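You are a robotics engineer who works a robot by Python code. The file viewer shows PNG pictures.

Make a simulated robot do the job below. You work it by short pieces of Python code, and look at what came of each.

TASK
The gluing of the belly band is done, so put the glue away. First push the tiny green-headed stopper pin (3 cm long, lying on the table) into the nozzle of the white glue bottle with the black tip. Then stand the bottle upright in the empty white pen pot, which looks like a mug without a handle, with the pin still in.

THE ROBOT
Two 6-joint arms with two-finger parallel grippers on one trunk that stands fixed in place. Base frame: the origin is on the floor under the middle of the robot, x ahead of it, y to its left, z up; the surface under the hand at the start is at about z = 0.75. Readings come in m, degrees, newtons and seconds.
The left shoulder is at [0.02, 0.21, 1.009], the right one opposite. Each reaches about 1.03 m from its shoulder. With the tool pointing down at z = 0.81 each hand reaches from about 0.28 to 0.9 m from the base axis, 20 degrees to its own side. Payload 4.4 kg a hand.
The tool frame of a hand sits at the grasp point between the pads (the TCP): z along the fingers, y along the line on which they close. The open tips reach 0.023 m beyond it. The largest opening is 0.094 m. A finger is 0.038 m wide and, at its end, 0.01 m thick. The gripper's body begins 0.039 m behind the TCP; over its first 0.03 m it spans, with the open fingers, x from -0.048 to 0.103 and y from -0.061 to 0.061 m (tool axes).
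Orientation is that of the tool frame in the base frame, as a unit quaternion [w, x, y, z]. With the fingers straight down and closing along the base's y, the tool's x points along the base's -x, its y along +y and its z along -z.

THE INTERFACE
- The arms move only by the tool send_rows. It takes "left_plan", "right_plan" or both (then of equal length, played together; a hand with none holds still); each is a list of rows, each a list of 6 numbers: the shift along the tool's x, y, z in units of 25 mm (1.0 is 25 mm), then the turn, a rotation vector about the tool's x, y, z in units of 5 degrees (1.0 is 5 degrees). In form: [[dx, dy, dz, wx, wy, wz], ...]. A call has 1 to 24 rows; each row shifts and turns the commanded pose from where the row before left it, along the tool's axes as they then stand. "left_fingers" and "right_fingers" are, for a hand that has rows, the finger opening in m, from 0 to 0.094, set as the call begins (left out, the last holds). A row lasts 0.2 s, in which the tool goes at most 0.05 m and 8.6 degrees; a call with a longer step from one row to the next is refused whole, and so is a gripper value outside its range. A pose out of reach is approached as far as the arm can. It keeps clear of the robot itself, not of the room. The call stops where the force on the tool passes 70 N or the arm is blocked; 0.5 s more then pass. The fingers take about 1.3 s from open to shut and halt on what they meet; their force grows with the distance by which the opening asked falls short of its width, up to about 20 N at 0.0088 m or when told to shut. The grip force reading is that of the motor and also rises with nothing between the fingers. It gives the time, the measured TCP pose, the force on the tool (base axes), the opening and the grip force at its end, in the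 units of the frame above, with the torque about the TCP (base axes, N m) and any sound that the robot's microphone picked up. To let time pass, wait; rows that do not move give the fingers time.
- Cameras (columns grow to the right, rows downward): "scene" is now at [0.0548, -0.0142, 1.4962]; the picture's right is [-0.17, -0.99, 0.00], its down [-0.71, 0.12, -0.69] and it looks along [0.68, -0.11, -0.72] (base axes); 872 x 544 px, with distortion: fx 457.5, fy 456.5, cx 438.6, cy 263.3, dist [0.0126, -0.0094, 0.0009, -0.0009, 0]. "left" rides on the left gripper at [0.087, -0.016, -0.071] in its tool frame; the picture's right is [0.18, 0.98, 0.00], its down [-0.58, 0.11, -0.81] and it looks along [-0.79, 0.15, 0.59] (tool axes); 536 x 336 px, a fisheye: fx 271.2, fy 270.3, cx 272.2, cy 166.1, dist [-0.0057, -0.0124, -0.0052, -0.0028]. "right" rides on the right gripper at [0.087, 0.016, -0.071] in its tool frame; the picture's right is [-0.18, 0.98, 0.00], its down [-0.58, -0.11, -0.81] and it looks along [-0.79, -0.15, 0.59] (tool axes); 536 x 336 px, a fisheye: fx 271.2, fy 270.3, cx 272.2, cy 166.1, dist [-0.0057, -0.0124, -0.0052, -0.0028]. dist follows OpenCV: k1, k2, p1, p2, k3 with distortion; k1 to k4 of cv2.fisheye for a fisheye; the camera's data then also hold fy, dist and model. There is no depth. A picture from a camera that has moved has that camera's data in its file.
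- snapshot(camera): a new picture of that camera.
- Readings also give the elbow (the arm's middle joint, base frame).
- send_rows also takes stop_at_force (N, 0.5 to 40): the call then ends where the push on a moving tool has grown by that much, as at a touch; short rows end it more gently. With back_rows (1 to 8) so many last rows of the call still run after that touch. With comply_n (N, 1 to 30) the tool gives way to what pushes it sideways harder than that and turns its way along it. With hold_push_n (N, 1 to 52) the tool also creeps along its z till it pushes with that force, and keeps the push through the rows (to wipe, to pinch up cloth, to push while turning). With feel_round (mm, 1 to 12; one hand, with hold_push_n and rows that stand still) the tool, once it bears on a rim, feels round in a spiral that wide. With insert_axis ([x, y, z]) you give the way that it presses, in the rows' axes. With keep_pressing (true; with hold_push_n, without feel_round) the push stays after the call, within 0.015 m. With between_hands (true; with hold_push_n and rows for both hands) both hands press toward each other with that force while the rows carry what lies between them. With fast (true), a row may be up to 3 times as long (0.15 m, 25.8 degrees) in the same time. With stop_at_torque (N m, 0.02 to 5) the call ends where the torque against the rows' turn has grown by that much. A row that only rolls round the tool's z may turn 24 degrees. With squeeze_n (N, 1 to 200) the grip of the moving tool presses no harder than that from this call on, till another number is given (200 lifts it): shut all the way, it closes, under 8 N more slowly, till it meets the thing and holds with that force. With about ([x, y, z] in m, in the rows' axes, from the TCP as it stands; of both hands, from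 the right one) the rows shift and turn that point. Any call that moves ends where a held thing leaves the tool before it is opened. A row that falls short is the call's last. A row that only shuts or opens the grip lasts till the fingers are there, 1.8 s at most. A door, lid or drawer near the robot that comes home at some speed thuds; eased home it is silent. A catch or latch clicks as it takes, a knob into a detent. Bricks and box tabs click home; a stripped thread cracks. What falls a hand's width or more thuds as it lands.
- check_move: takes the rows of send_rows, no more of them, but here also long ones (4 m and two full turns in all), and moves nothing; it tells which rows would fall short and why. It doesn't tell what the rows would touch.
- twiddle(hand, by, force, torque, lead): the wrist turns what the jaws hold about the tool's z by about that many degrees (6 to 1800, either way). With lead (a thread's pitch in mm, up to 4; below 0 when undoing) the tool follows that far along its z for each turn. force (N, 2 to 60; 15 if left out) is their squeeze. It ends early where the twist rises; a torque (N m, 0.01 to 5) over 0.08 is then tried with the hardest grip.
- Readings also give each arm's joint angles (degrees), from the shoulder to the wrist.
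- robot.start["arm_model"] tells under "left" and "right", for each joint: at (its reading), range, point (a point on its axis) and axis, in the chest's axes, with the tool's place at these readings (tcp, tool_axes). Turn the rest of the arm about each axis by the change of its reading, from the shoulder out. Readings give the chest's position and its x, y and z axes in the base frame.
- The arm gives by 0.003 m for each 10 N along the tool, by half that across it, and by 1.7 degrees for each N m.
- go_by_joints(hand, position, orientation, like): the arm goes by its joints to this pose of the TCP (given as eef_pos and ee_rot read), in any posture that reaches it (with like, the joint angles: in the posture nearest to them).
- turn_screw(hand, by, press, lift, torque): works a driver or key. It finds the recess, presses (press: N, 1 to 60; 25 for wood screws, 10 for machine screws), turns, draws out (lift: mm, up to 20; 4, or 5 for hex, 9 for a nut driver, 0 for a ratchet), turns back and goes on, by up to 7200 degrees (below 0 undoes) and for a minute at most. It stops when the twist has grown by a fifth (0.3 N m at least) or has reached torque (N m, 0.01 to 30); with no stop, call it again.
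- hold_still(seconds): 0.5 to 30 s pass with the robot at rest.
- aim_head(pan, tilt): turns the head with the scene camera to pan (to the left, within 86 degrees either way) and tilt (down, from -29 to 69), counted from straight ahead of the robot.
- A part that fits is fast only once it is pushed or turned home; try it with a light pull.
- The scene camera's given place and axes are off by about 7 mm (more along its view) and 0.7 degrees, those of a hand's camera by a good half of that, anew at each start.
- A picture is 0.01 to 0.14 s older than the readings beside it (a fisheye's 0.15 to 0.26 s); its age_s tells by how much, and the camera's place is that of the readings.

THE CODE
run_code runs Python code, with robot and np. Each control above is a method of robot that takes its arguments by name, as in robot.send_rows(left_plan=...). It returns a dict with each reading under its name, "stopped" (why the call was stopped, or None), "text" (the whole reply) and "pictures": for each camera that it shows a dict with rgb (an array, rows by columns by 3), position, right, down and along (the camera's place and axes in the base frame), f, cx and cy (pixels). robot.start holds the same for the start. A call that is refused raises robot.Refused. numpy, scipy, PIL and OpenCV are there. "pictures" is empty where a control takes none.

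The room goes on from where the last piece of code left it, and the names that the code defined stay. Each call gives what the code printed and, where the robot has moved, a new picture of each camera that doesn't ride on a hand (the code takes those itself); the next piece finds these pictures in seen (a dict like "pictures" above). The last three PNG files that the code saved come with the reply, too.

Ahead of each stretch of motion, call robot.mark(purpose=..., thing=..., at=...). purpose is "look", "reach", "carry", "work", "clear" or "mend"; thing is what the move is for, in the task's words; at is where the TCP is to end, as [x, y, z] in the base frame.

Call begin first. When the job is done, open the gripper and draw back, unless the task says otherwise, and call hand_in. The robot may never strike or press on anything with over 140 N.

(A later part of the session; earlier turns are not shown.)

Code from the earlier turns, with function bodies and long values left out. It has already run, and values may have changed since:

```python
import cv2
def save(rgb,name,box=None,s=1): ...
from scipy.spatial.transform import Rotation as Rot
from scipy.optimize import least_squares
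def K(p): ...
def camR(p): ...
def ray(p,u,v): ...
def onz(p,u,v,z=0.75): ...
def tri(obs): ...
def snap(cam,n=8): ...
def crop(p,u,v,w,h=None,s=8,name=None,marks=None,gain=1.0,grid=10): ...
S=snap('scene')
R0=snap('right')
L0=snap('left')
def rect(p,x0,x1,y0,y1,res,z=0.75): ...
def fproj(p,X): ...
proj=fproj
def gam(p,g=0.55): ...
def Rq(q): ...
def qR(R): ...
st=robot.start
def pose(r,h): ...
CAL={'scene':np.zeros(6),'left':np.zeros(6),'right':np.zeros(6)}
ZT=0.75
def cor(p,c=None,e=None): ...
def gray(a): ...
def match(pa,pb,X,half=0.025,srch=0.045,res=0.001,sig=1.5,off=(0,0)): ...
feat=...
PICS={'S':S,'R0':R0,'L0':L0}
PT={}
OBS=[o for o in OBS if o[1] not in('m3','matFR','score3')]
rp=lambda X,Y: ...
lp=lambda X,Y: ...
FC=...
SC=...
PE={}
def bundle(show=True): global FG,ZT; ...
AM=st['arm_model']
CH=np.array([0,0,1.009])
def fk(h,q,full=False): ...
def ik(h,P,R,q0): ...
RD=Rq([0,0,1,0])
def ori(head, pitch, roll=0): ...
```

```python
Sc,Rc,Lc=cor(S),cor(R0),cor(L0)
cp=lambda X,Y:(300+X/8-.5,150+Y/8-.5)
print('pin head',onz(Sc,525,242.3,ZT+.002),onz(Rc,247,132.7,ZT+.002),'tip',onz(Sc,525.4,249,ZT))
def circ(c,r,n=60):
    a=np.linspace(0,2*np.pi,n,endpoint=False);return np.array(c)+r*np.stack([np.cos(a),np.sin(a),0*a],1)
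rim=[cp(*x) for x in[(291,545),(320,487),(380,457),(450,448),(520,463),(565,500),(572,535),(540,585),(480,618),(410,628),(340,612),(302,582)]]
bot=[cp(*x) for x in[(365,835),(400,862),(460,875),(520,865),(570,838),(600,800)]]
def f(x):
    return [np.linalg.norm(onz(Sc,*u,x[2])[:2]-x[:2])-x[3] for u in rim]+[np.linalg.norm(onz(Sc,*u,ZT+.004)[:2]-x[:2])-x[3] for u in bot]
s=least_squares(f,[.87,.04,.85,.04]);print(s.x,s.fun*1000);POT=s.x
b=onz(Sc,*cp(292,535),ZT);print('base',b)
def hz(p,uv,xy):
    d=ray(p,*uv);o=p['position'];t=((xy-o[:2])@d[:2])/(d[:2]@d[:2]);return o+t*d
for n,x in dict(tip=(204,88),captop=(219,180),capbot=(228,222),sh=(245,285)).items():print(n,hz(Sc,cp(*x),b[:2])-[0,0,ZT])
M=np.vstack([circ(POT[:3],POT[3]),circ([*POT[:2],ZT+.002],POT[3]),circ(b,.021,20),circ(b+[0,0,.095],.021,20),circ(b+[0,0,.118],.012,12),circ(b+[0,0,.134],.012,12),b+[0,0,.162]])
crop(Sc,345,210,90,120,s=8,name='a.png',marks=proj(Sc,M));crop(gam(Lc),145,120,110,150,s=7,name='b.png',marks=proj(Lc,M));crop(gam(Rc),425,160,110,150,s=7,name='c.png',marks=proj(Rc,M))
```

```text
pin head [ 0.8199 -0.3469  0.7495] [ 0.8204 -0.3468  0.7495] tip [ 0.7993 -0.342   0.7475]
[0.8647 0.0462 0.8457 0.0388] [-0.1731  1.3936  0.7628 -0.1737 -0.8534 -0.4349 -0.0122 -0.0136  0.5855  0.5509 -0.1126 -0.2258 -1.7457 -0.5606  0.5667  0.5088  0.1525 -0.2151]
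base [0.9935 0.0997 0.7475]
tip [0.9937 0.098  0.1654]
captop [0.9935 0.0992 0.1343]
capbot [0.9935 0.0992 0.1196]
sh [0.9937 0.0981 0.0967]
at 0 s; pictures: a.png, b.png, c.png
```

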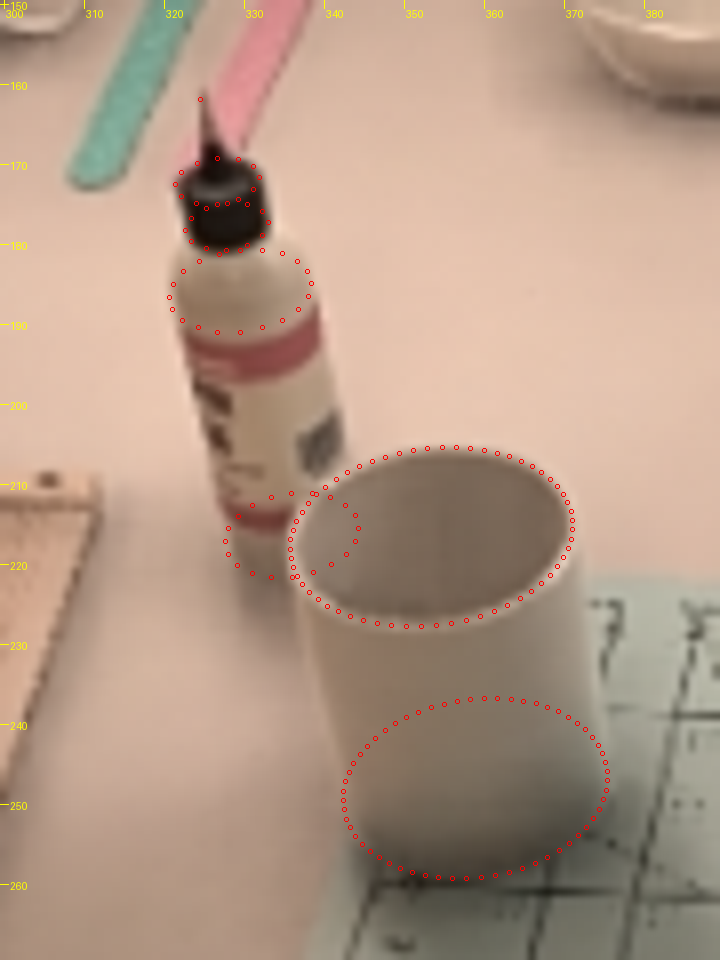

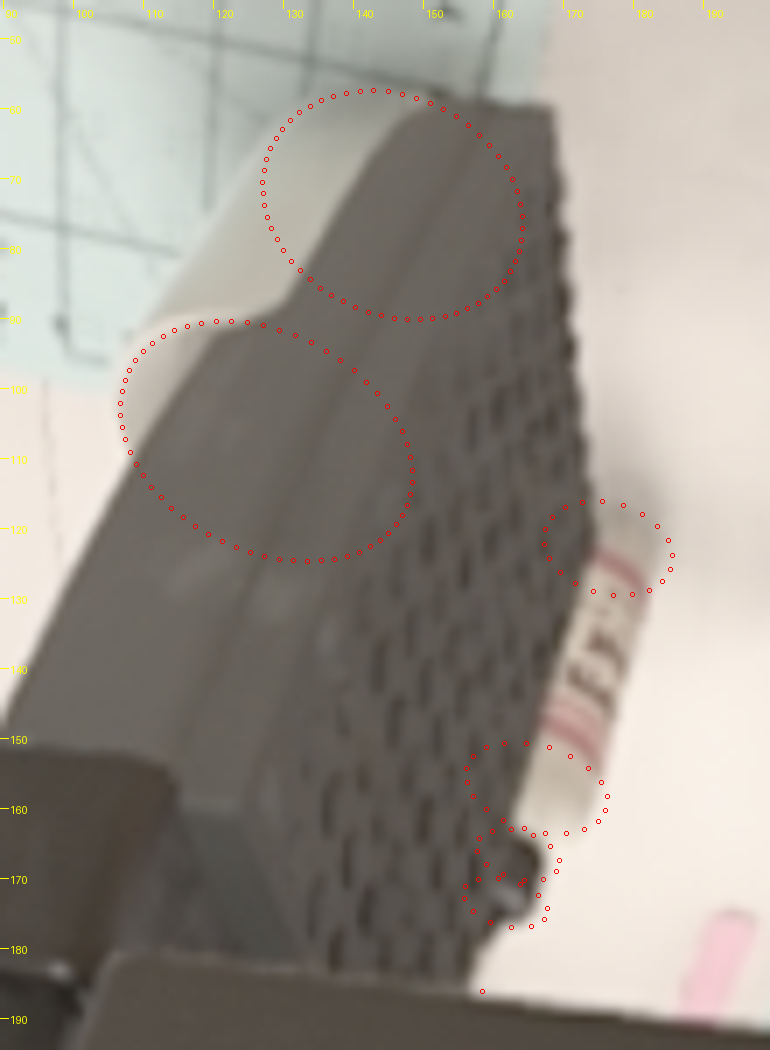

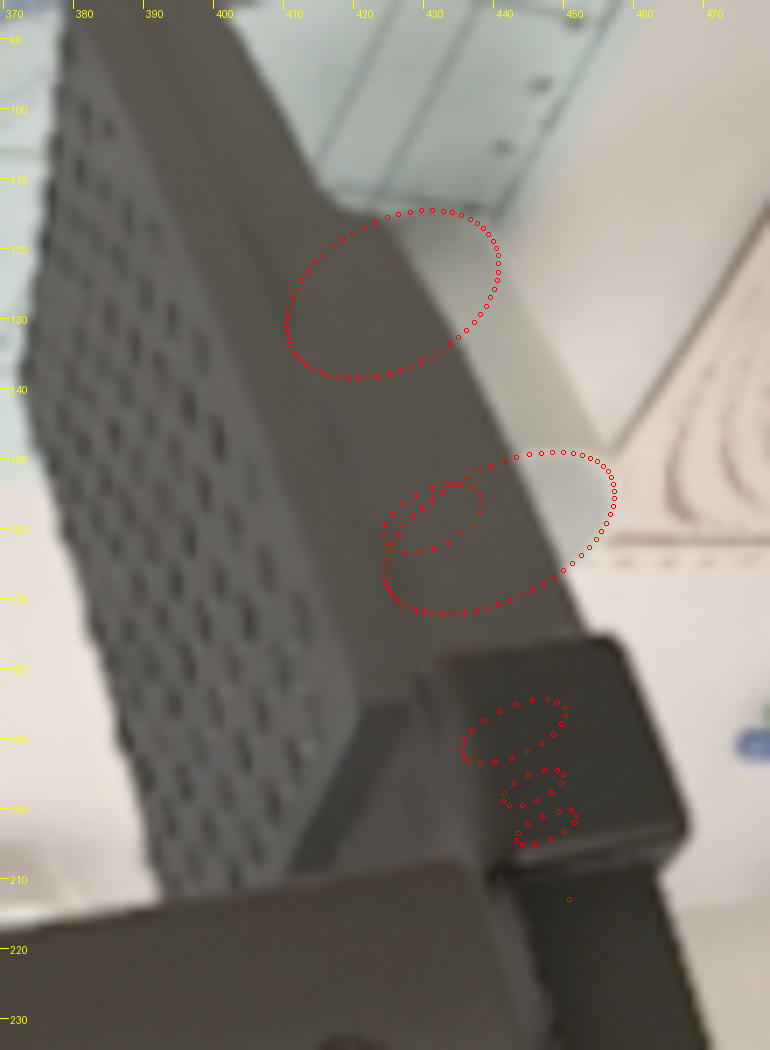

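```python
BOT=np.array([.992,.098,ZT]);PIN=np.array([.820,-.347,ZT+.002])
ql=AM['left']['at'];qr=AM['right']['at']
for hd in(-25,-30,-35):
  for pt in(8,12):
    R=ori(hd,pt);q,e=ik('left',BOT+[0,0,.135]-R@[0,0,.01],R,[-10,70,0,40,-110,40,110]);print('bottle',hd,pt,q.round(0),round(e,2),fk('left',q,True)[2][3])
    q,e=ik('left',np.r_[POT[:2],ZT+.142]-R@[0,0,.01],R,q);print('   pot',q.round(0),round(e,2))
for pt in(90,85):
    R=ori(-13,pt);q,e=ik('right',PIN-R@[.015,0,.021],R,qr);print('pin',pt,q.round(0),round(e,2))
for N in([.70,-.03,1.0],[.75,-.05,1.0],[.65,-.03,1.0],[.72,0.05,1.0]):
  for hl,hr in((-60,60),(-45,75),(-50,65)):
    N=np.array(N);R=ori(hl,10);q,e=ik('left',N-[0,0,.031]-R@[0,0,.01],R,[-10,70,0,40,-110,40,110])
    R=ori(hr,3);q2,e2=ik('right',N-R@[.043,0,.021],R,[-10,70,0,40,-110,40,110]);print(N,hl,hr,q.round(0),round(e,2),q2.round(0),round(e2,2))
```

```text
bottle -25 8 [ -4.  77.   0.  53. -37. -28.  10.] 0.0 [0.4835 0.2039 1.0832]
   pot [-10.  63.   0.  86. -15. -45. -11.] 0.0
bottle -25 12 [ -4.  76.   0.  53. -39. -24.  12.] 0.0 [0.4823 0.2042 1.0899]
   pot [-10.  62.   0.  86. -14. -39. -11.] 0.0
bottle -30 8 [ -2.  77.   0.  53. -50. -30.  20.] 0.0 [0.4848 0.2156 1.074 ]
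   pot [ -8.  63.   0.  87. -24. -44.  -6.] 0.0
bottle -30 12 [ -2.  76.   0.  53. -53. -26.  23.] 0.0 [0.4838 0.2169 1.0808]
   pot [ -9.  62.   0.  86. -24. -39.  -6.] 0.0
bottle -35 8 [ -0.  78.   0.  50. -62. -33.  30.] 0.0 [0.4862 0.2263 1.0606]
   pot [ -7.  63.   0.  87. -34. -45.  -0.] 0.0
bottle -35 12 [ -0.  78.   0.  51. -67. -29.  34.] 0.0 [0.4854 0.2285 1.0672]
   pot [ -7.  62.   0.  87. -34. -40.   0.] 0.0
pin 90 [  6.  75.   0.  40. -22.  65.  16.] 0.0
pin 85 [  6.  70.   0.  50. -25.  54.  20.] 0.0
[ 0.7  -0.03  1.  ] -60 60 [-11.  48.   0. 113. -55. -50.   7.] 0.0 [ -6.  40.   0. 115. -63. -56.  13.] 0.0
[ 0.7  -0.03  1.  ] -45 75 [ -15.   45.    0.  111. -164.   32.  139.] 100.27 [ -1.  43.   0. 107. -87. -62.  27.] 0.0
[ 0.7  -0.03  1.  ] -50 65 [ -15.   44.    0.  109. -164.   24.  135.] 110.56 [ -4.  41.   0. 113. -71. -58.  18.] 0.0
[ 0.75 -0.05  1.  ] -60 60 [-11.  52.   0. 103. -59. -47.  13.] 0.0 [ -3.  44.   0. 106. -69. -55.  20.] 0.0
[ 0.75 -0.05  1.  ] -45 75 [ -15.   49.    0.  101. -164.   25.  138.] 96.1 [  1.  47.   0.  97. -92. -63.  34.] 0.0
[ 0.75 -0.05  1.  ] -50 65 [-15.  52.   0. 105. -40. -46.   2.] 0.0 [ -1.  45.   0. 103. -77. -57.  25.] 0.0
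[ 0.65 -0.03  1.  ] -60 60 [-12.  45.   0. 121. -50. -53.   1.] 0.0 [ -7.  36.   0. 124. -59. -58.   8.] 0.0
[ 0.65 -0.03  1.  ] -45 75 [ -17.   42.    0.  120. -164.   39.  141.] 100.28 [ -1.  39.   0. 117. -83. -63.  21.] 0.0
[ 0.65 -0.03  1.  ] -50 65 [ -16.   41.    0.  118. -164.   32.  137.] 111.04 [ -5.  37.   0. 122. -68. -59.  12.] 0.0
[0.72 0.05 1.  ] -60 60 [ -2.  46.   0. 111. -67. -52.  12.] 0.0 [-13.  45.   0. 109. -56. -53.  12.] 0.0
[0.72 0.05 1.  ] -45 75 [  -8.   42.    0.  109. -164.   22.  133.] 113.2 [ -8.  48.   0. 102. -80. -59.  27.] 0.0
[0.72 0.05 1.  ] -50 65 [ -6.  45.   0. 114. -49. -50.   3.] 0.0 [-11.  46.   0. 108. -64. -54.  17.] 0.0
at 0 s; pictures: none, as the robot has not moved
```

```python
LAST=dict(st);CMD={h:pose(st,h) for h in('left','right')}
def rows_from(p0,poses):
    out=[];P,R=p0
    for P1,R1 in poses:
        out.append([*(R.T@(P1-P)/.025),*(np.degrees(Rot.from_matrix(R.T@R1).as_rotvec())/5)]);P,R=P1,R1
    return [[float(v) for v in r] for r in out]
def path(p0,p1,n,via=None,ease=True):
    t=np.arange(1,n+1)/n
    if ease: t=.5*t+.5*(3*t**2-2*t**3)
    w=Rot.from_matrix(p0[1].T@p1[1]).as_rotvec();C=[p0[0]]+([np.array(v) for v in via] if via is not None else [])+[np.array(p1[0])]
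    def bez(s):
        c=C
        while len(c)>1:c=[a*(1-s)+b*s for a,b in zip(c,c[1:])]
        return c[0]
    return [(bez(s),p0[1]@Rot.from_rotvec(w*s).as_matrix()) for s in t]
def report(r,hs):
    global LAST
    LAST.update({k:v for k,v in r.items() if k!='pictures'})
    print('t',r['time_s'],'stopped',r['stopped'],[l for l in r['text'].split('\n') if not l.startswith(('left_','right_','chest','head','time_s'))])
    for h in hs:
        P,R=pose(r,h);print(h,P,'err mm',((P-CMD[h][0])*1000).round(2),'deg',np.degrees(Rot.from_matrix(R@CMD[h][1].T).as_rotvec()).round(2),'F',r[h+'_force'],'M',r[h+'_moment'],'open',r[h+'_opening'],'grip',r[h+'_grasp_force'],'q',r[h+'_joint angles'])
def play(left=None,right=None,**kw):
    hs=[]
    for h,ps in(('left',left),('right',right)):
        if ps is not None: kw[h+'_plan']=rows_from(CMD[h],ps);hs.append(h)
    r=robot.send_rows(**kw)
    for h,ps in(('left',left),('right',right)):
        if ps is not None: CMD[h]=ps[-1] if not r['stopped'] else pose(r,h)
    report(r,hs);return r
def pic(cam,n=12):
    p=snap(cam,n);p['cam']=cam;p['tool']=(np.zeros(3),np.eye(3)) if cam=='scene' else pose(LAST,cam);return p
Rg=ori(-13,90);Pg=PIN-Rg@[.015,0,.021]
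Pp=Pg+Rg@[.025,0,-.035]
robot.mark(purpose='reach',thing='green-headed stopper pin',at=Pg.tolist())
r=play(right=path(CMD['right'],(Pp,Rg),13),right_fingers=0.024)
R1=pic('right');crop(gam(R1,.8),268,168,536,336,s=3,name='a.png',grid=20,marks=proj(cor(R1),PIN))
u=proj(cor(R1),PIN)[0];print(u);crop(R1,u[0],u[1]-10,100,s=9,name='b.png')
```

```text
t 3.1 stopped None ["right joints allow a turn about the tool's z of: [150.0, -190.0]"]
right [ 0.8096 -0.3425  0.8066] err mm [-0.66  2.25  1.14] deg [ 0.23 -0.03  0.14] F [0.4, 0.6, 0.4] M [0.01, 0.0, -0.02] open 0.0239 grip 0.1 q [5.1, 66.3, 0.0, 54.2, -23.0, 59.8, 19.5]
[276.4704  98.4596]
at 3 s; pictures: scene, a.png, b.png
```

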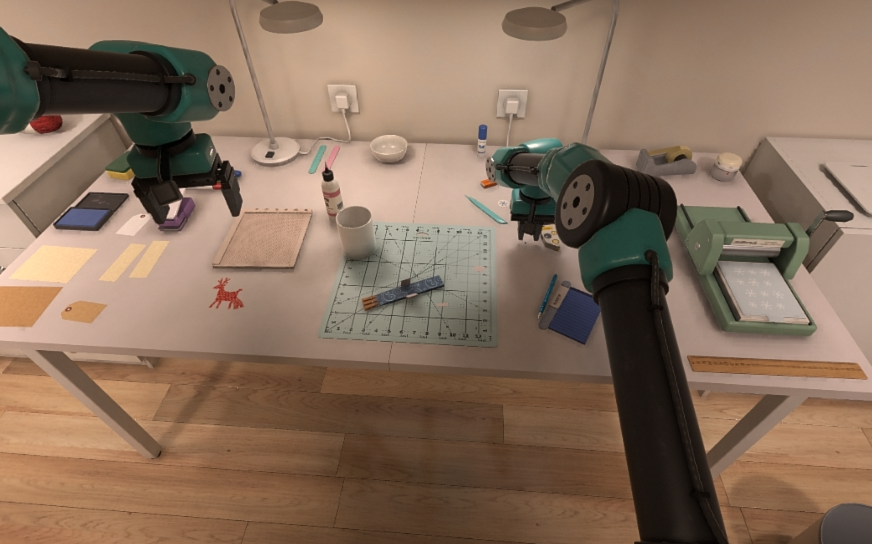

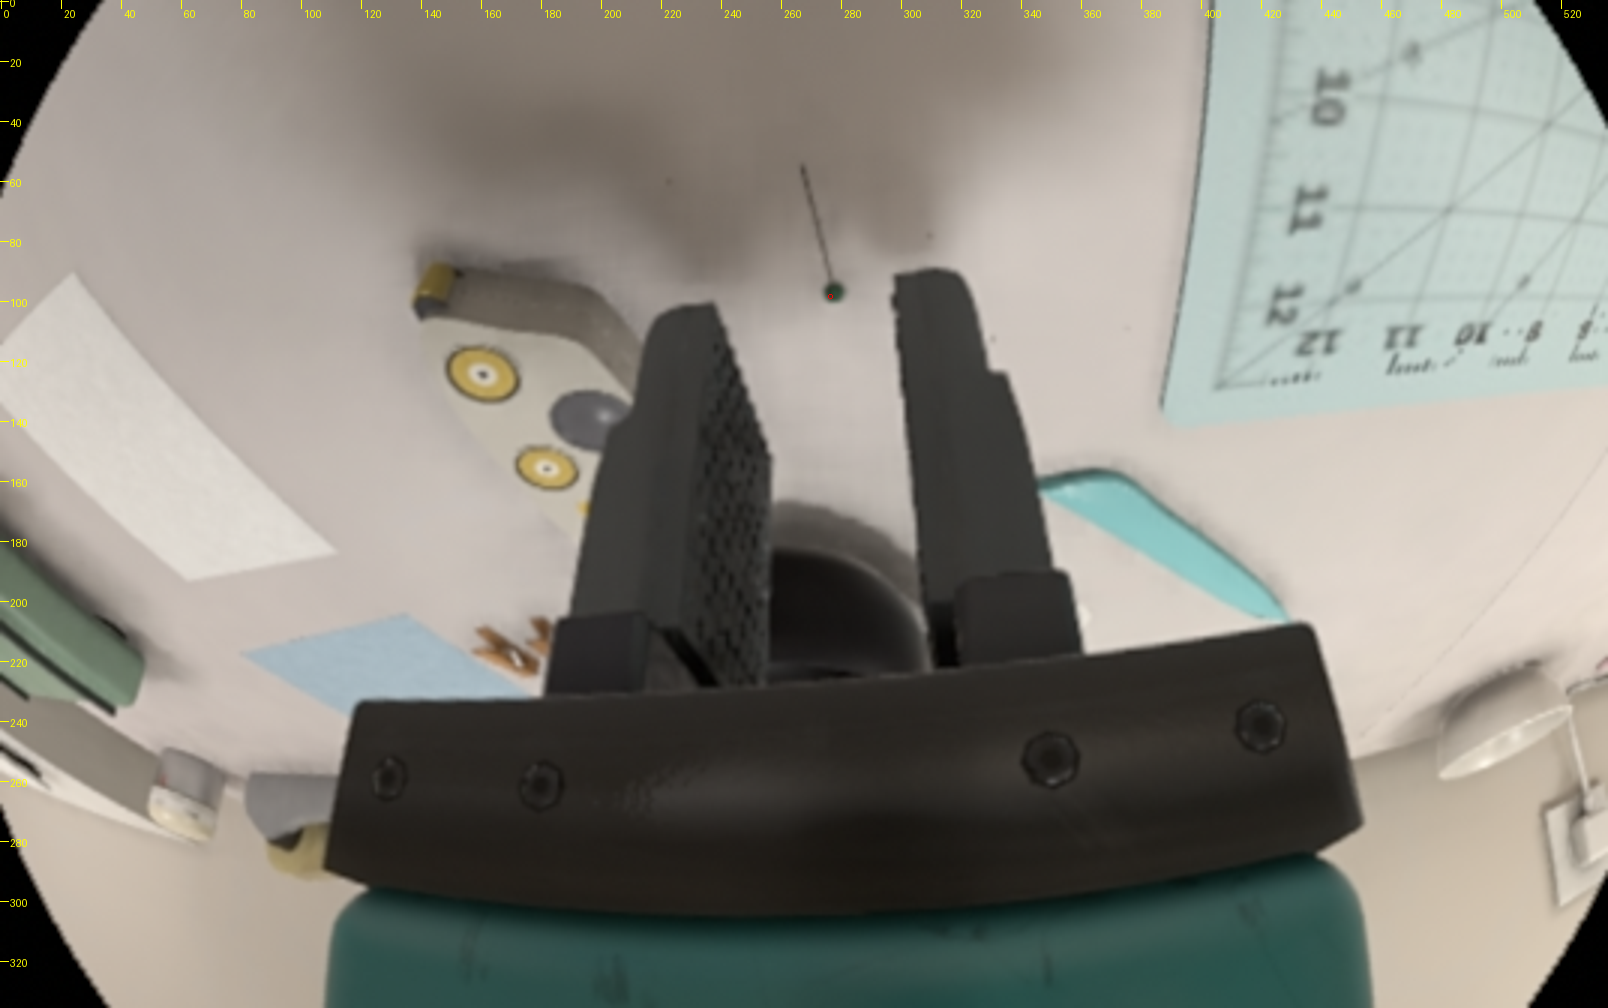

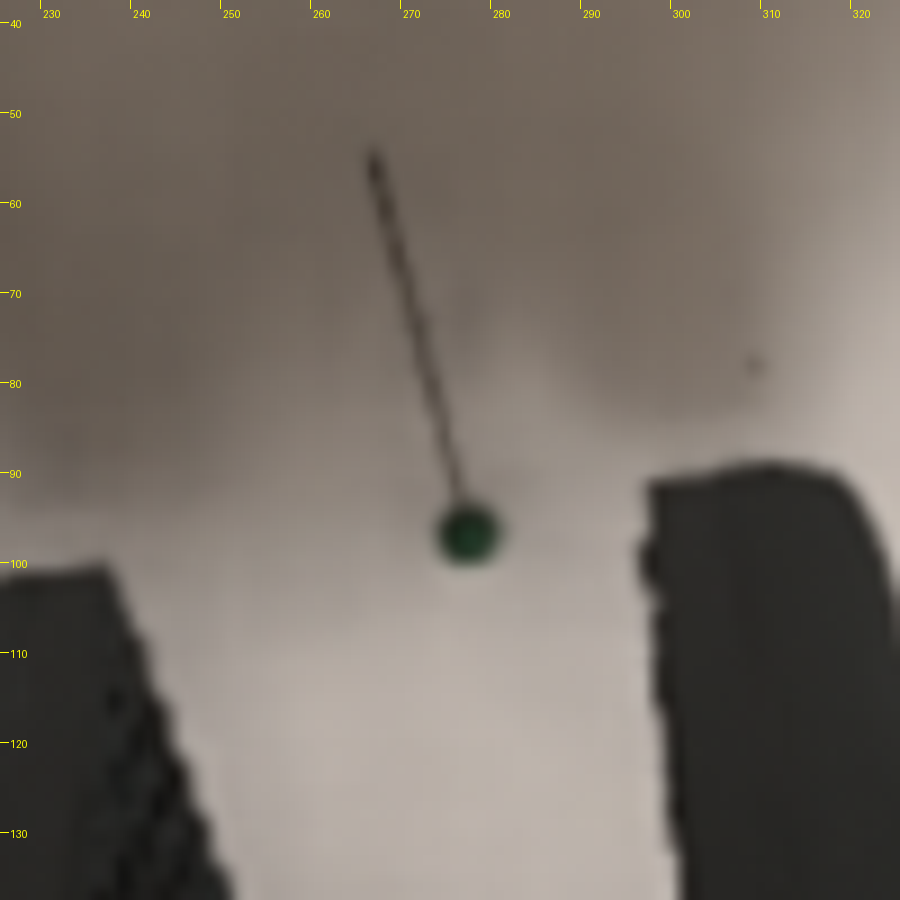

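```python
PICS['R1']=R1
def addfeat(n,X,h,base,others,half=0.015,srch=0.008,res=.0005,sig=3,w=.4,th=.8):
    b=cor(PICS[base],e=PE.get(base));oo=[(base,n,proj(b,X)[0],w)];s=n
    for k in others:
        uv,sc,d=match(b,cor(PICS[k],e=PE.get(k)),X,half,srch,res,sig);s+=' | %s %.2f %s'%(k,sc,None if d is None else (d[:2]*1000).round(1))
        if sc>th:oo.append((k,n,uv,w))
    print(s)
    if len(oo)>1:OBS.extend(oo);PT[n]=[np.array(X),h]
R1c=cor(R1)
for n,(u,v,h) in dict(a1=(412,118,.002),a2=(445,40,.002),a3=(475,112,.002),a4=(490,60,.002),a6=(415,198,.002)).items():
    addfeat(n,onz(R1c,u,v,ZT+h),h,'R1',['R0','S','L0'])
addfeat('a5',onz(R1c,25,97,ZT),0,'R1',['R0','S'],half=.01)
OBS+= [('R1','head',np.array([277.5,96.9]),.3),('R0','head',np.array([247,132.7]),.3),('S','head',np.array([525,242.3]),.3)];PT['head']=[PIN.copy(),.002]
FC+=[('R1',1,-1,.024,np.array([237.8,100.2])),('R1',1,1,.024,np.array([297.3,90.8]))]
bundle()
R1c=cor(R1,e=PE['R1']);H=onz(R1c,277.5,96.9,ZT+.002);T=onz(R1c,266.7,54,ZT+.0004);print(H,T,np.linalg.norm(H-T),np.degrees(np.arctan2(*(H-T)[[1,0]])),PE)
for uv in([237.8,100.2],[297.3,90.8],[257,151]):
    t,M=R1['tool'];print(M.T@(onz(cor(R1),*uv,t[2]-.023)-t))
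```

```text
a1 | R0 0.89 [ 0.5 -0.3] | S 0.92 [ 1.4 -0.2] | L0 0.88 [ 0.9 -0.3]
a2 | R0 0.95 [0.7 0.5] | S 0.96 [1.2 0.2] | L0 0.95 [0.4 0.7]
a3 | R0 0.93 [1.  0.8] | S 0.95 [1.5 0.4] | L0 0.94 [1.1 0.9]
a4 | R0 0.81 [0.1 1.6] | S 0.81 [1.4 0.4] | L0 0.83 [0.4 1.4]
a6 | R0 0.00 None | S 0.97 [-3.4 -3.6] | L0 0.89 [-5.9 -4.1]
a5 | R0 0.83 [-3.5 -0.1] | S 0.99 [ 1.8 -0.9]
scene [ 4.5563 -2.4004 -0.5465] [ 0.0394 -0.6335  0.368 ] sd [2.2957 2.8217 2.5486] [0.1188 0.1751 0.1154]
left [-7.9191 -1.503   2.1766] [-0.3591 -0.0585  0.2188] sd [0.7802 0.2976 1.024 ] [0.068  0.1389 0.0984]
right [ 0.7803 -1.7056  5.0421] [-0.2876  0.3216  0.0337] sd [0.8684 0.2556 0.9982] [0.064  0.1168 0.0951]
zt 0.7466495417130876 0.0013231473601698234 fg [0.0182 0.0006 0.0229] screws [[ 0.0251  0.0397 -0.0475]
 [ 0.0251  0.0218 -0.0475]] cost 42.32315389694709
[('R0', 'a5', array([0.4, 1.2])), ('R0', 'f', array([0., 1.])), ('R1', 'f', array([2.5, 0.2])), ('R1', 'f', array([3.9, 0.5]))]
[ 0.8195 -0.3461  0.7486] [ 0.7918 -0.3404  0.747 ] 0.028274066753544536 -11.625769150743903 {'R0': array([ 0.0001, -0.    , -0.0001, -0.0002, -0.    ,  0.0005]), 'L0': array([ 0.0001,  0.0001,  0.0002, -0.0003, -0.0004,  0.    ]), 'R1': array([-0.0002, -0.    , -0.0001,  0.0001,  0.0005, -0.0003])}
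[ 0.0185 -0.0137  0.023 ]
[0.0186 0.0111 0.0231]
[-0.0153 -0.0133  0.0229]
at 3 s; pictures: none, as the robot has not moved
```

```python
PIN=H.copy();Rg=ori(-11.8,90);Pg=PIN-Rg@[.014,-.0008,.0212]
err=pose(LAST,'right')[0]-CMD['right'][0]
robot.mark(purpose='reach',thing='green-headed stopper pin',at=Pg.tolist())
P1=Pg+[0,0,.004]-err*[1,.8,.5]
r=play(right=path(CMD['right'],(P1,Rg),6,via=[P1+[0,0,.012]]),right_fingers=0.013)
R2=pic('right');c=cor(R2);t,M=R2['tool']
u=proj(c,PIN)[0];print(u,M.T@(PIN-t));crop(gam(R2,.7),u[0],u[1]-15,110,s=9,name='b.png',marks=proj(c,[PIN,T]))
```

```text
t 4.6 stopped None ["right joints allow a turn about the tool's z of: [150.0, -180.0]"]
right [ 0.8349 -0.3503  0.7734] err mm [ 0.89 -0.32  0.12] deg [ 0.34 -0.04 -0.02] F [-0.2, 0.4, 0.4] M [-0.02, 0.01, 0.02] open 0.0124 grip 0.0 q [6.0, 74.4, 0.0, 40.3, -21.8, 64.9, 15.1]
[270.3396  96.383 ] [0.0159 0.0008 0.0248]
at 5 s; pictures: scene, b.png
```

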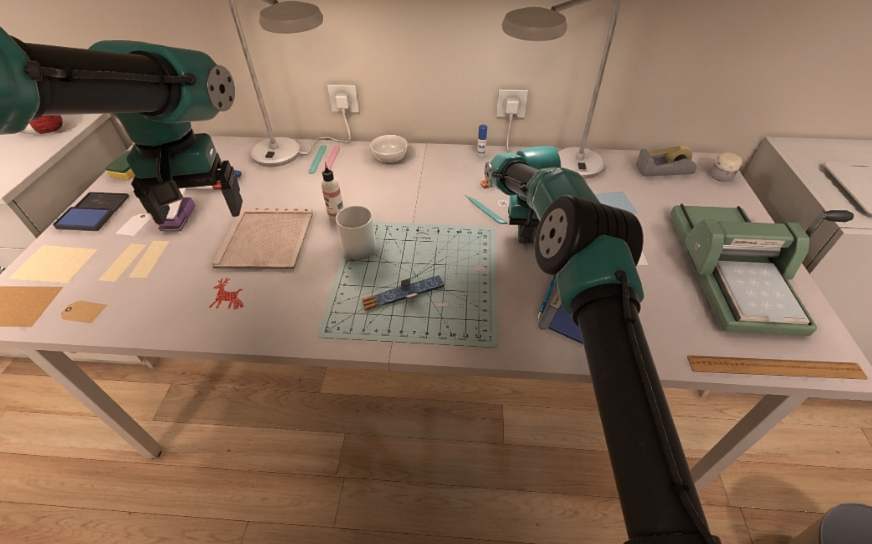

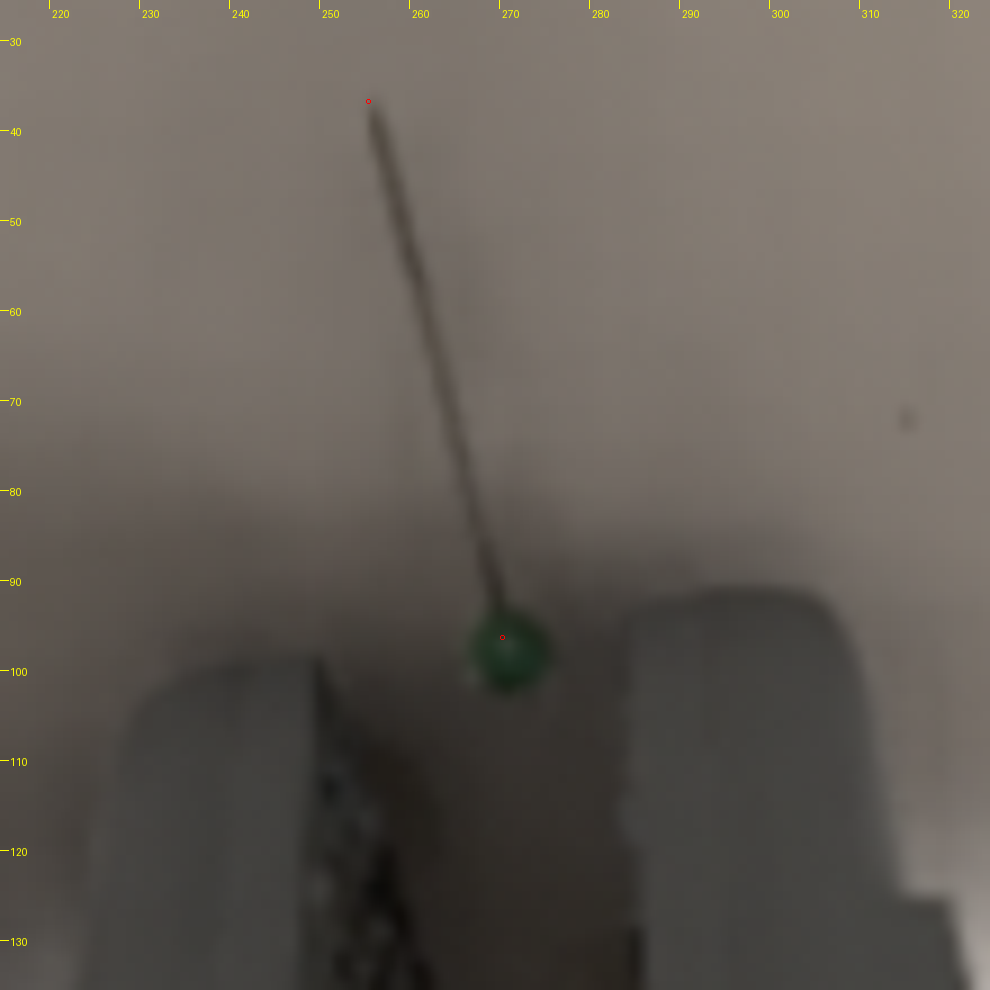

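```python
PIN=onz(c,271.2,97.7,ZT+.002);print(M.T@(PIN-t))
P0=CMD['right'][0]
ps=[(P0+Rg@[.001*min(1,i/2),.0019*min(1,i/2),z],Rg) for i,z in enumerate([.001,.0018,.0024,.0029,.0034,.0039,.0044,.0049,.0054,.0059,.0064,.0069],1)]
r=play(right=ps,stop_at_force=2.5)
R3=pic('right');c=cor(R3);t,M=R3['tool']
u=proj(c,PIN)[0];print(u,M.T@(PIN-t));crop(gam(R3,.7),u[0],u[1]-15,110,s=9,name='b.png',marks=proj(c,[PIN,T]))
```

```text
[0.0152 0.001  0.0248]
t 5.7 stopped stopped in row 3 (right hand): the force on the tool changed by as much as was asked; the commanded pose now lies on the row's line, as far along as the tool got ["right joints allow a turn about the tool's z of: [150.0, -180.0]", "stopped in row 3 (right hand): the force on the tool changed by as much as was asked; the commanded pose now lies on the row's line, as far along as the tool got"]
right [ 0.8345 -0.3494  0.7722] err mm [0. 0. 0.] deg [0. 0. 0.] F [-0.5, 0.3, 0.4] M [0.02, -0.03, 0.01] open 0.0125 grip 0.2 q [6.0, 74.2, 0.0, 40.7, -21.9, 64.7, 15.3]
[268.5744 101.0976] [0.0146 0.0003 0.0236]
at 6 s; pictures: scene, b.png
```

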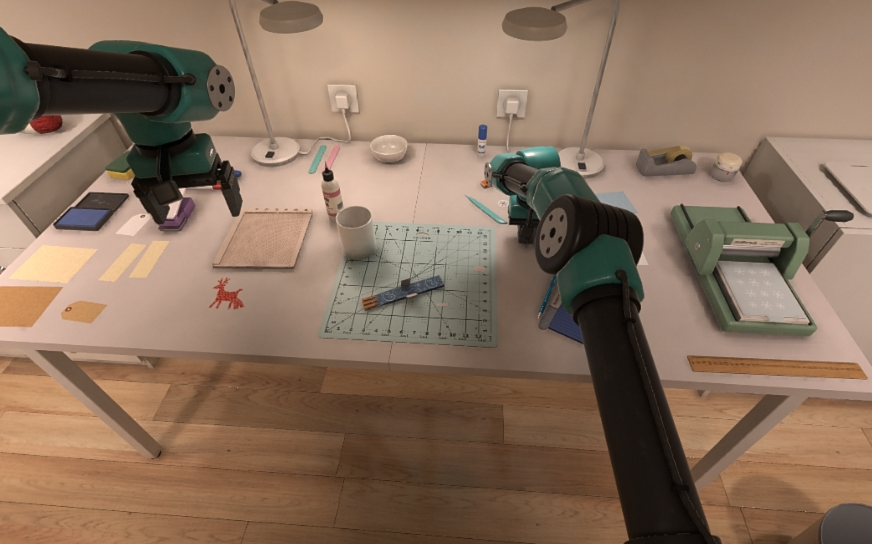

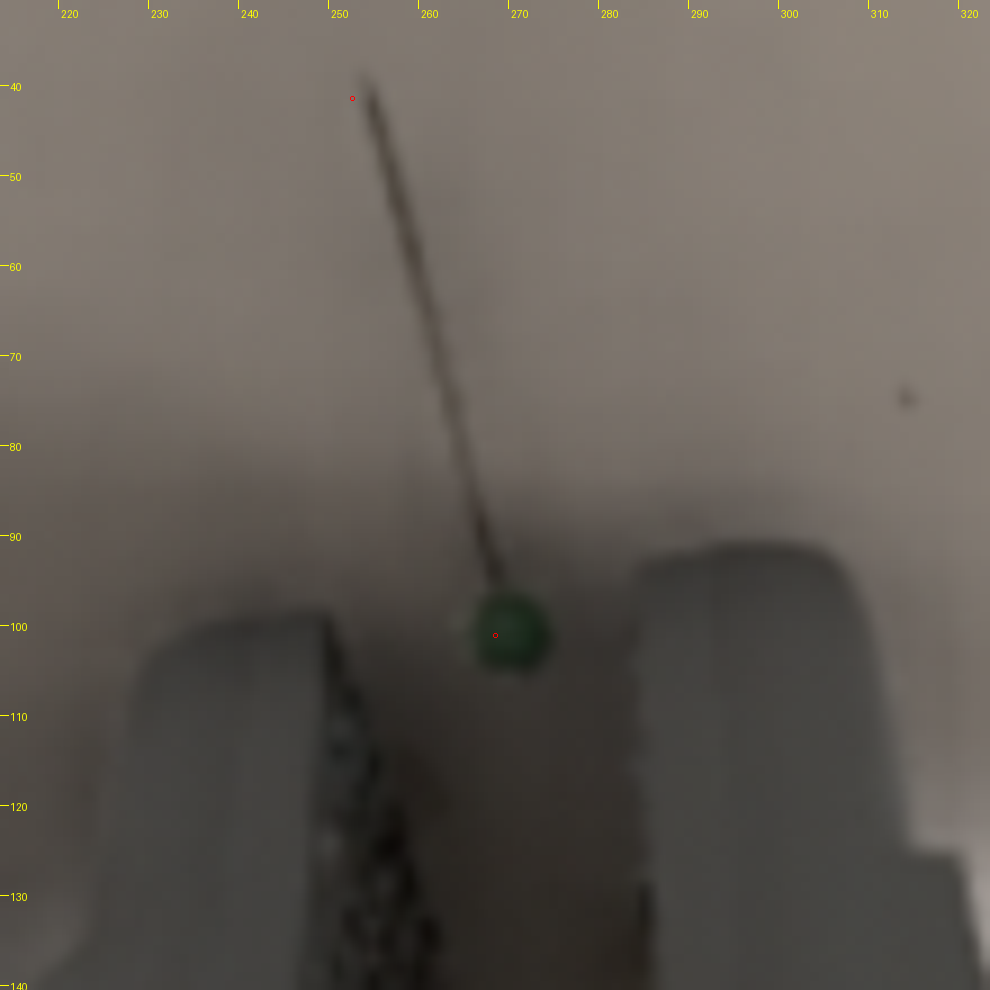

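```python
P0=pose(LAST,'right')[0];CMD['right']=(P0,Rg)
ps=[(P0+Rg@[.0008*min(1,i/2),.0018*min(1,i/2),z],Rg) for i,z in enumerate([.0001,.0004,.0008,.0012,.0016,.002,.0024,.0028,.0032,.0036,.004,.0044,.0048],1)]
r=play(right=ps,stop_at_force=4)
R3=pic('right');c=cor(R3);t,M=R3['tool']
u=proj(c,PIN)[0];print(u,M.T@(PIN-t));crop(gam(R3,.7),270,85,110,s=9,name='b.png',marks=proj(c,[PIN,T]))
```

```text
t 7.7 stopped stopped in row 7 (right hand): the force on the tool changed by as much as was asked; the commanded pose now lies on the row's line, as far along as the tool got ["right joints allow a turn about the tool's z of: [150.0, -180.0]", "stopped in row 7 (right hand): the force on the tool changed by as much as was asked; the commanded pose now lies on the row's line, as far along as the tool got"]
right [ 0.8325 -0.346   0.7741] err mm [0. 0. 0.] deg [0. 0. 0.] F [-0.6, 0.2, 0.6] M [-0.01, 0.0, 0.02] open 0.0124 grip 0.2 q [5.8, 74.0, 0.0, 41.3, -22.0, 64.4, 15.6]
[266.6647 104.9969] [ 0.0119 -0.0026  0.0254]
at 8 s; pictures: scene, b.png
```

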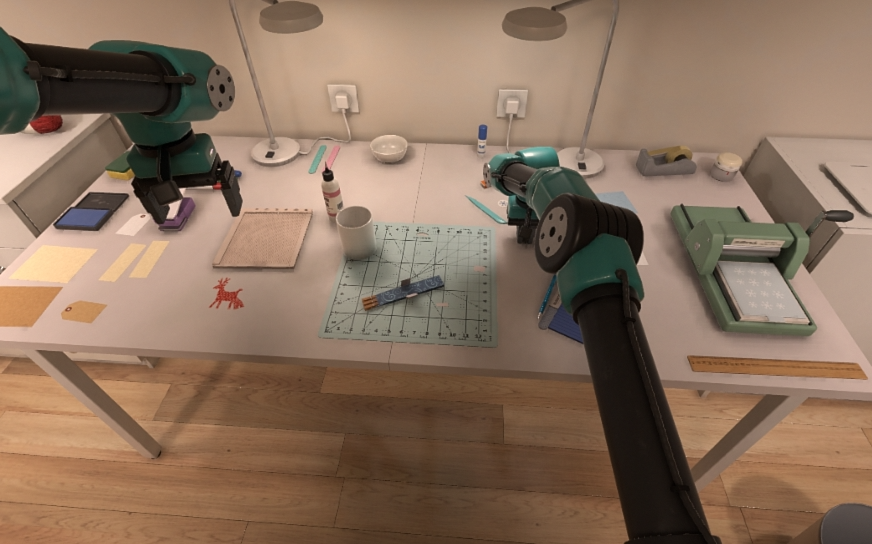

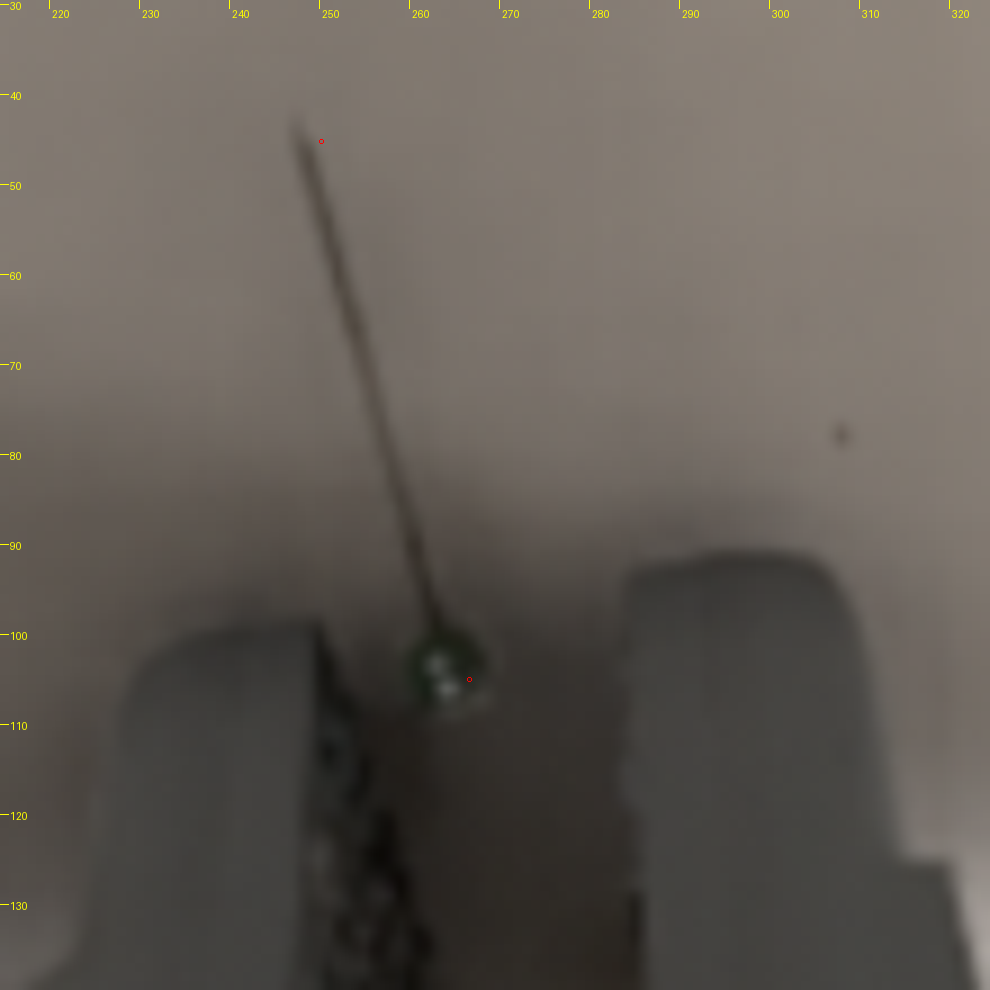

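```python
print(r['text'])
crop(gam(R2,.7),268,168,536,336,s=3,name='a.png',grid=20);crop(gam(R3,.7),268,168,536,336,s=3,name='b.png',grid=20)
for q in([6.0, 74.4, 0.0, 40.3, -21.8, 64.9, 15.1],[6.0, 74.2, 0.0, 40.7, -21.9, 64.7, 15.3],[5.8, 74.0, 0.0, 41.3, -22.0, 64.4, 15.6]):print(fk('right',q)[0])
```

```text
time_s: 7.7
left_eef_pos: [0.6424, 0.2492, 1.0854]
left_ee_rot: [0.0, 0.0, 1.0, 0.0]
left_force: [-0.5, 0.1, 0.0]
left_moment: [0.0, 0.01, 0.0]
left_opening: 0.0945
left_grasp_force: 0.1
left_joint angles: [-10.6, 30.0, 0.0, 90.8, -21.8, 64.7, 20.9]
left_elbow: [0.2853, 0.2969, 1.385]
right_eef_pos: [0.8325, -0.346, 0.7741]
right_ee_rot: [0.0, 0.103, 0.995, 0.002]
right_force: [-0.6, 0.2, 0.6]
right_moment: [-0.01, 0.0, 0.02]
right_opening: 0.0124
right_grasp_force: 0.2
right_joint angles: [5.8, 74.0, 0.0, 41.3, -22.0, 64.4, 15.6]
right_elbow: [0.4787, -0.2846, 1.0766]
right joints allow a turn about the tool's z of: [150.0, -180.0]
chest position: [0.0, 0.0007, 1.0085]
chest axes: [[1.0, 0.0001, 0.0], [-0.0001, 1.0, 0.0], [0.0, 0.0, 1.0]]
head pan, tilt: [-9.5, 46.2]
stopped in row 7 (right hand): the force on the tool changed by as much as was asked; the commanded pose now lies on the row's line, as far along as the tool got
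[ 0.8345 -0.3485  0.773 ]
[ 0.834  -0.3487  0.7734]
[ 0.8336 -0.3457  0.7737]
at 8 s; pictures: a.png, b.png
```

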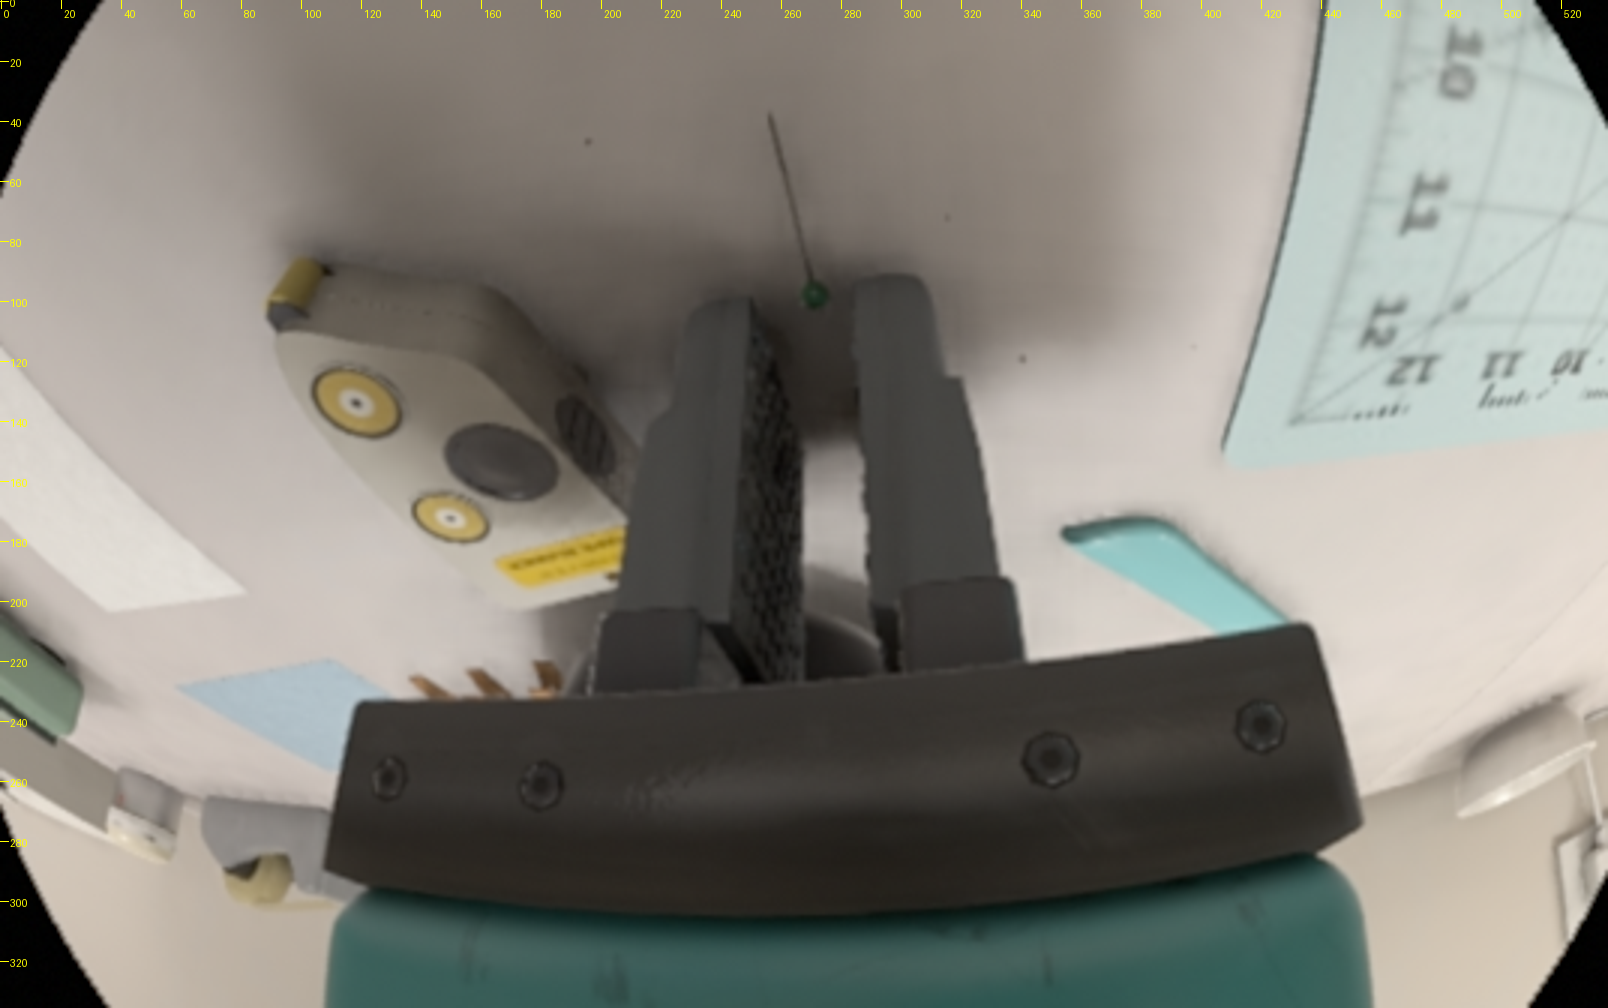

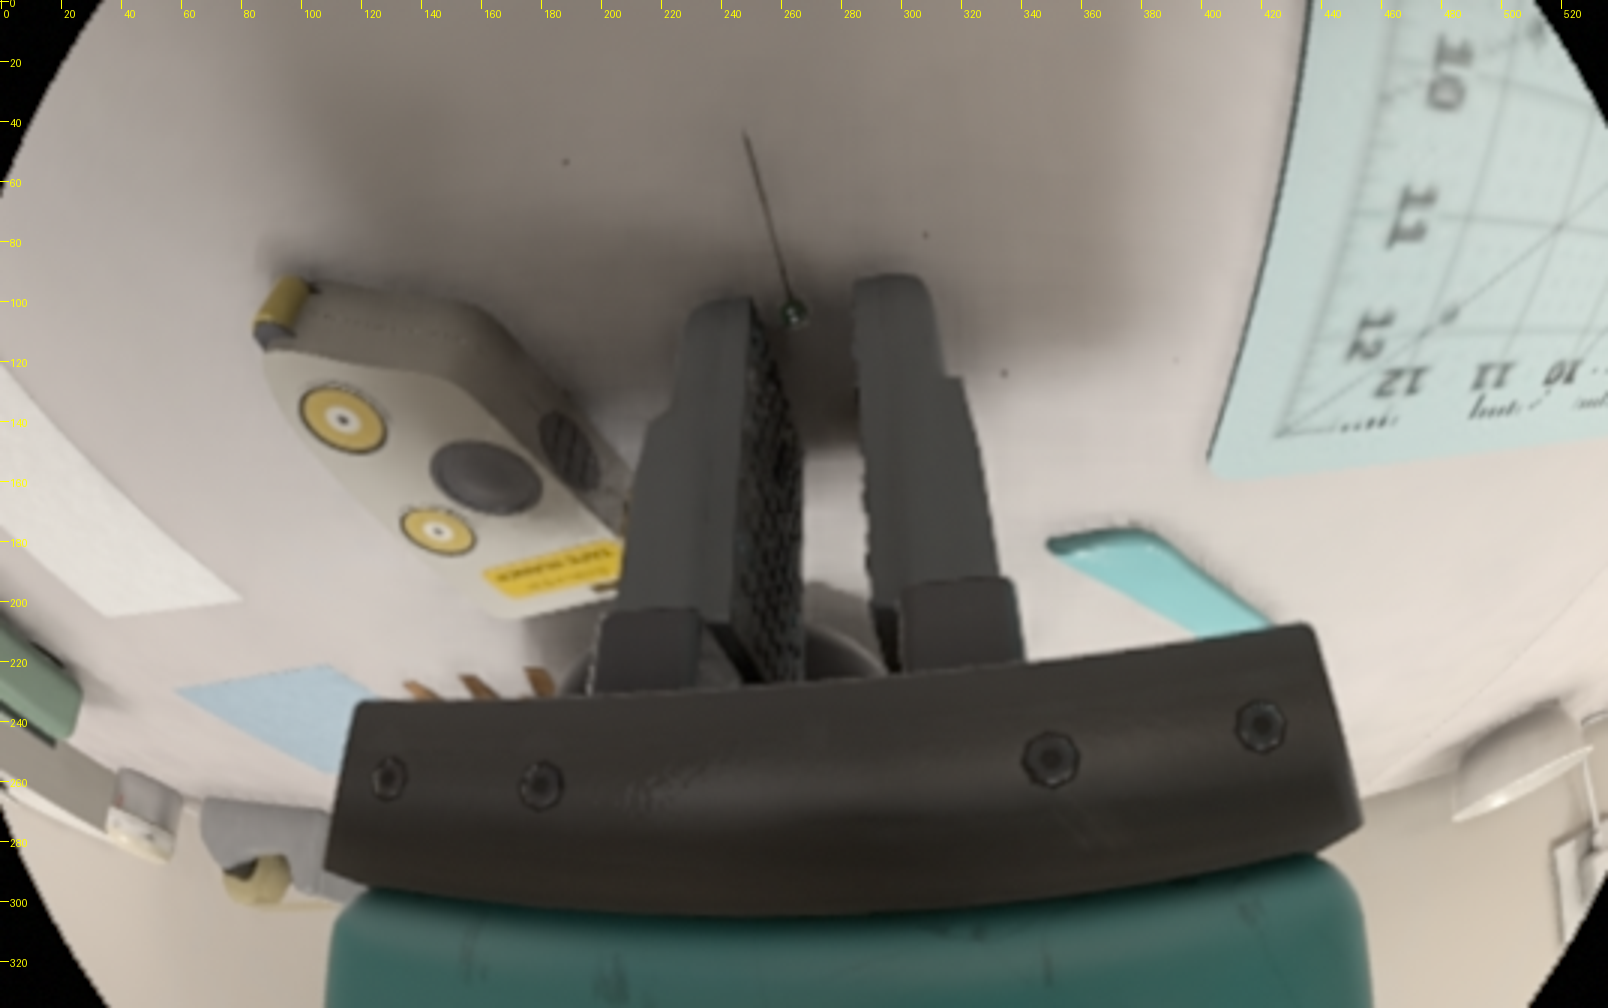

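```python
ZT=0.7497
c2=cor(R2);c3=cor(R3)
pts=[(195.5,47,0),(315.5,72,0),(340.5,119,0),(258,42,0),(78,196,0),(38,200,0),(110,221,0),(62,229,0),(432,139,.002),(461,107,.002),(474,68,.002),(486,22,.002),(500,121,.002),(470,123,.002),(486,100,.002),(409,150,.002),(357,177,.002),(118,134,.016),(150,172,.016)]
X=[];U=[]
for u,v,h in pts:
    P=onz(c2,u,v,ZT+h);D=np.linalg.norm(P-c2['position']);rs=round(D/271/2,5)
    uv,sc,d=match(c2,c3,P,half=rs*14.01,srch=rs*20,res=rs,sig=1.5);print(u,v,round(sc,2),None if d is None else d*1000)
    if sc>.85:X.append(P);U.append(uv)
X=np.array(X);U=np.array(U)
s=least_squares(lambda e:(proj(cor(R3,e=e),X)-U).ravel(),np.zeros(6),x_scale=.001,loss='soft_l1',f_scale=.2);print(s.x[:3]*1000,np.degrees(s.x[3:]),s.fun.round(1))
t,M=R3['tool'];tt=c3['position']+s.x[:3]+Rot.from_rotvec(s.x[3:]).apply(t-c3['position']);print('tcp now',tt,'before',R2['tool'][0])
print(M.T@(onz(c3,264,103.6,t[2]-.021)-t))
```

```text
195.5 47 0.94 [-1.2251 -0.5137  0.    ]
315.5 72 0.92 [-1.2426 -0.5001  0.    ]
340.5 119 0.99 [-1.523  -0.4312  0.    ]
258 42 0.99 [-1.0831 -0.5456  0.    ]
78 196 1.0 [-1.0148 -0.6086  0.    ]
38 200 1.0 [-0.6668  0.1566  0.    ]
110 221 0.96 [-1.0159  0.229   0.    ]
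62 229 1.0 [-0.8061 -0.0327  0.    ]
432 139 0.99 [-1.6334 -0.6879  0.    ]
461 107 0.99 [-1.5383 -0.7582  0.    ]
474 68 0.99 [-1.4382 -0.7509  0.    ]
486 22 0.99 [-1.367  -0.8075  0.    ]
500 121 0.98 [-1.7872 -0.9444  0.    ]
470 123 0.98 [-1.6542 -0.8712  0.    ]
486 100 1.0 [-1.6282 -0.841   0.    ]
409 150 0.99 [-1.9265 -0.5544  0.    ]
357 177 0.99 [-1.7438 -0.5016  0.    ]
118 134 0.99 [-1.1146 -0.3795  0.    ]
150 172 0.99 [-1.2037 -0.2393  0.    ]
[0.9533 0.5667 0.1479] [ 0.042  -0.0988 -0.0665] [ 0.2  0.2 -0.1 -0.  -0.1  0.2 -0.1 -0.2  0.2 -0.1 -0.3 -0.  -0.2 -0.1 -0.1 -0.   0.  -0.1  0.  -0.1 -0.  -0.   0.   0.   0.  -0.   0.1 -0.1  0.
  0.  -0.1  0.3  0.1  0.   0.1  0.1  0.   0. ]
tcp now [ 0.8335 -0.3455  0.7744] before [ 0.8349 -0.3503  0.7734]
[ 0.0166 -0.0027  0.021 ]
at 8 s; pictures: none, as the robot has not moved
```

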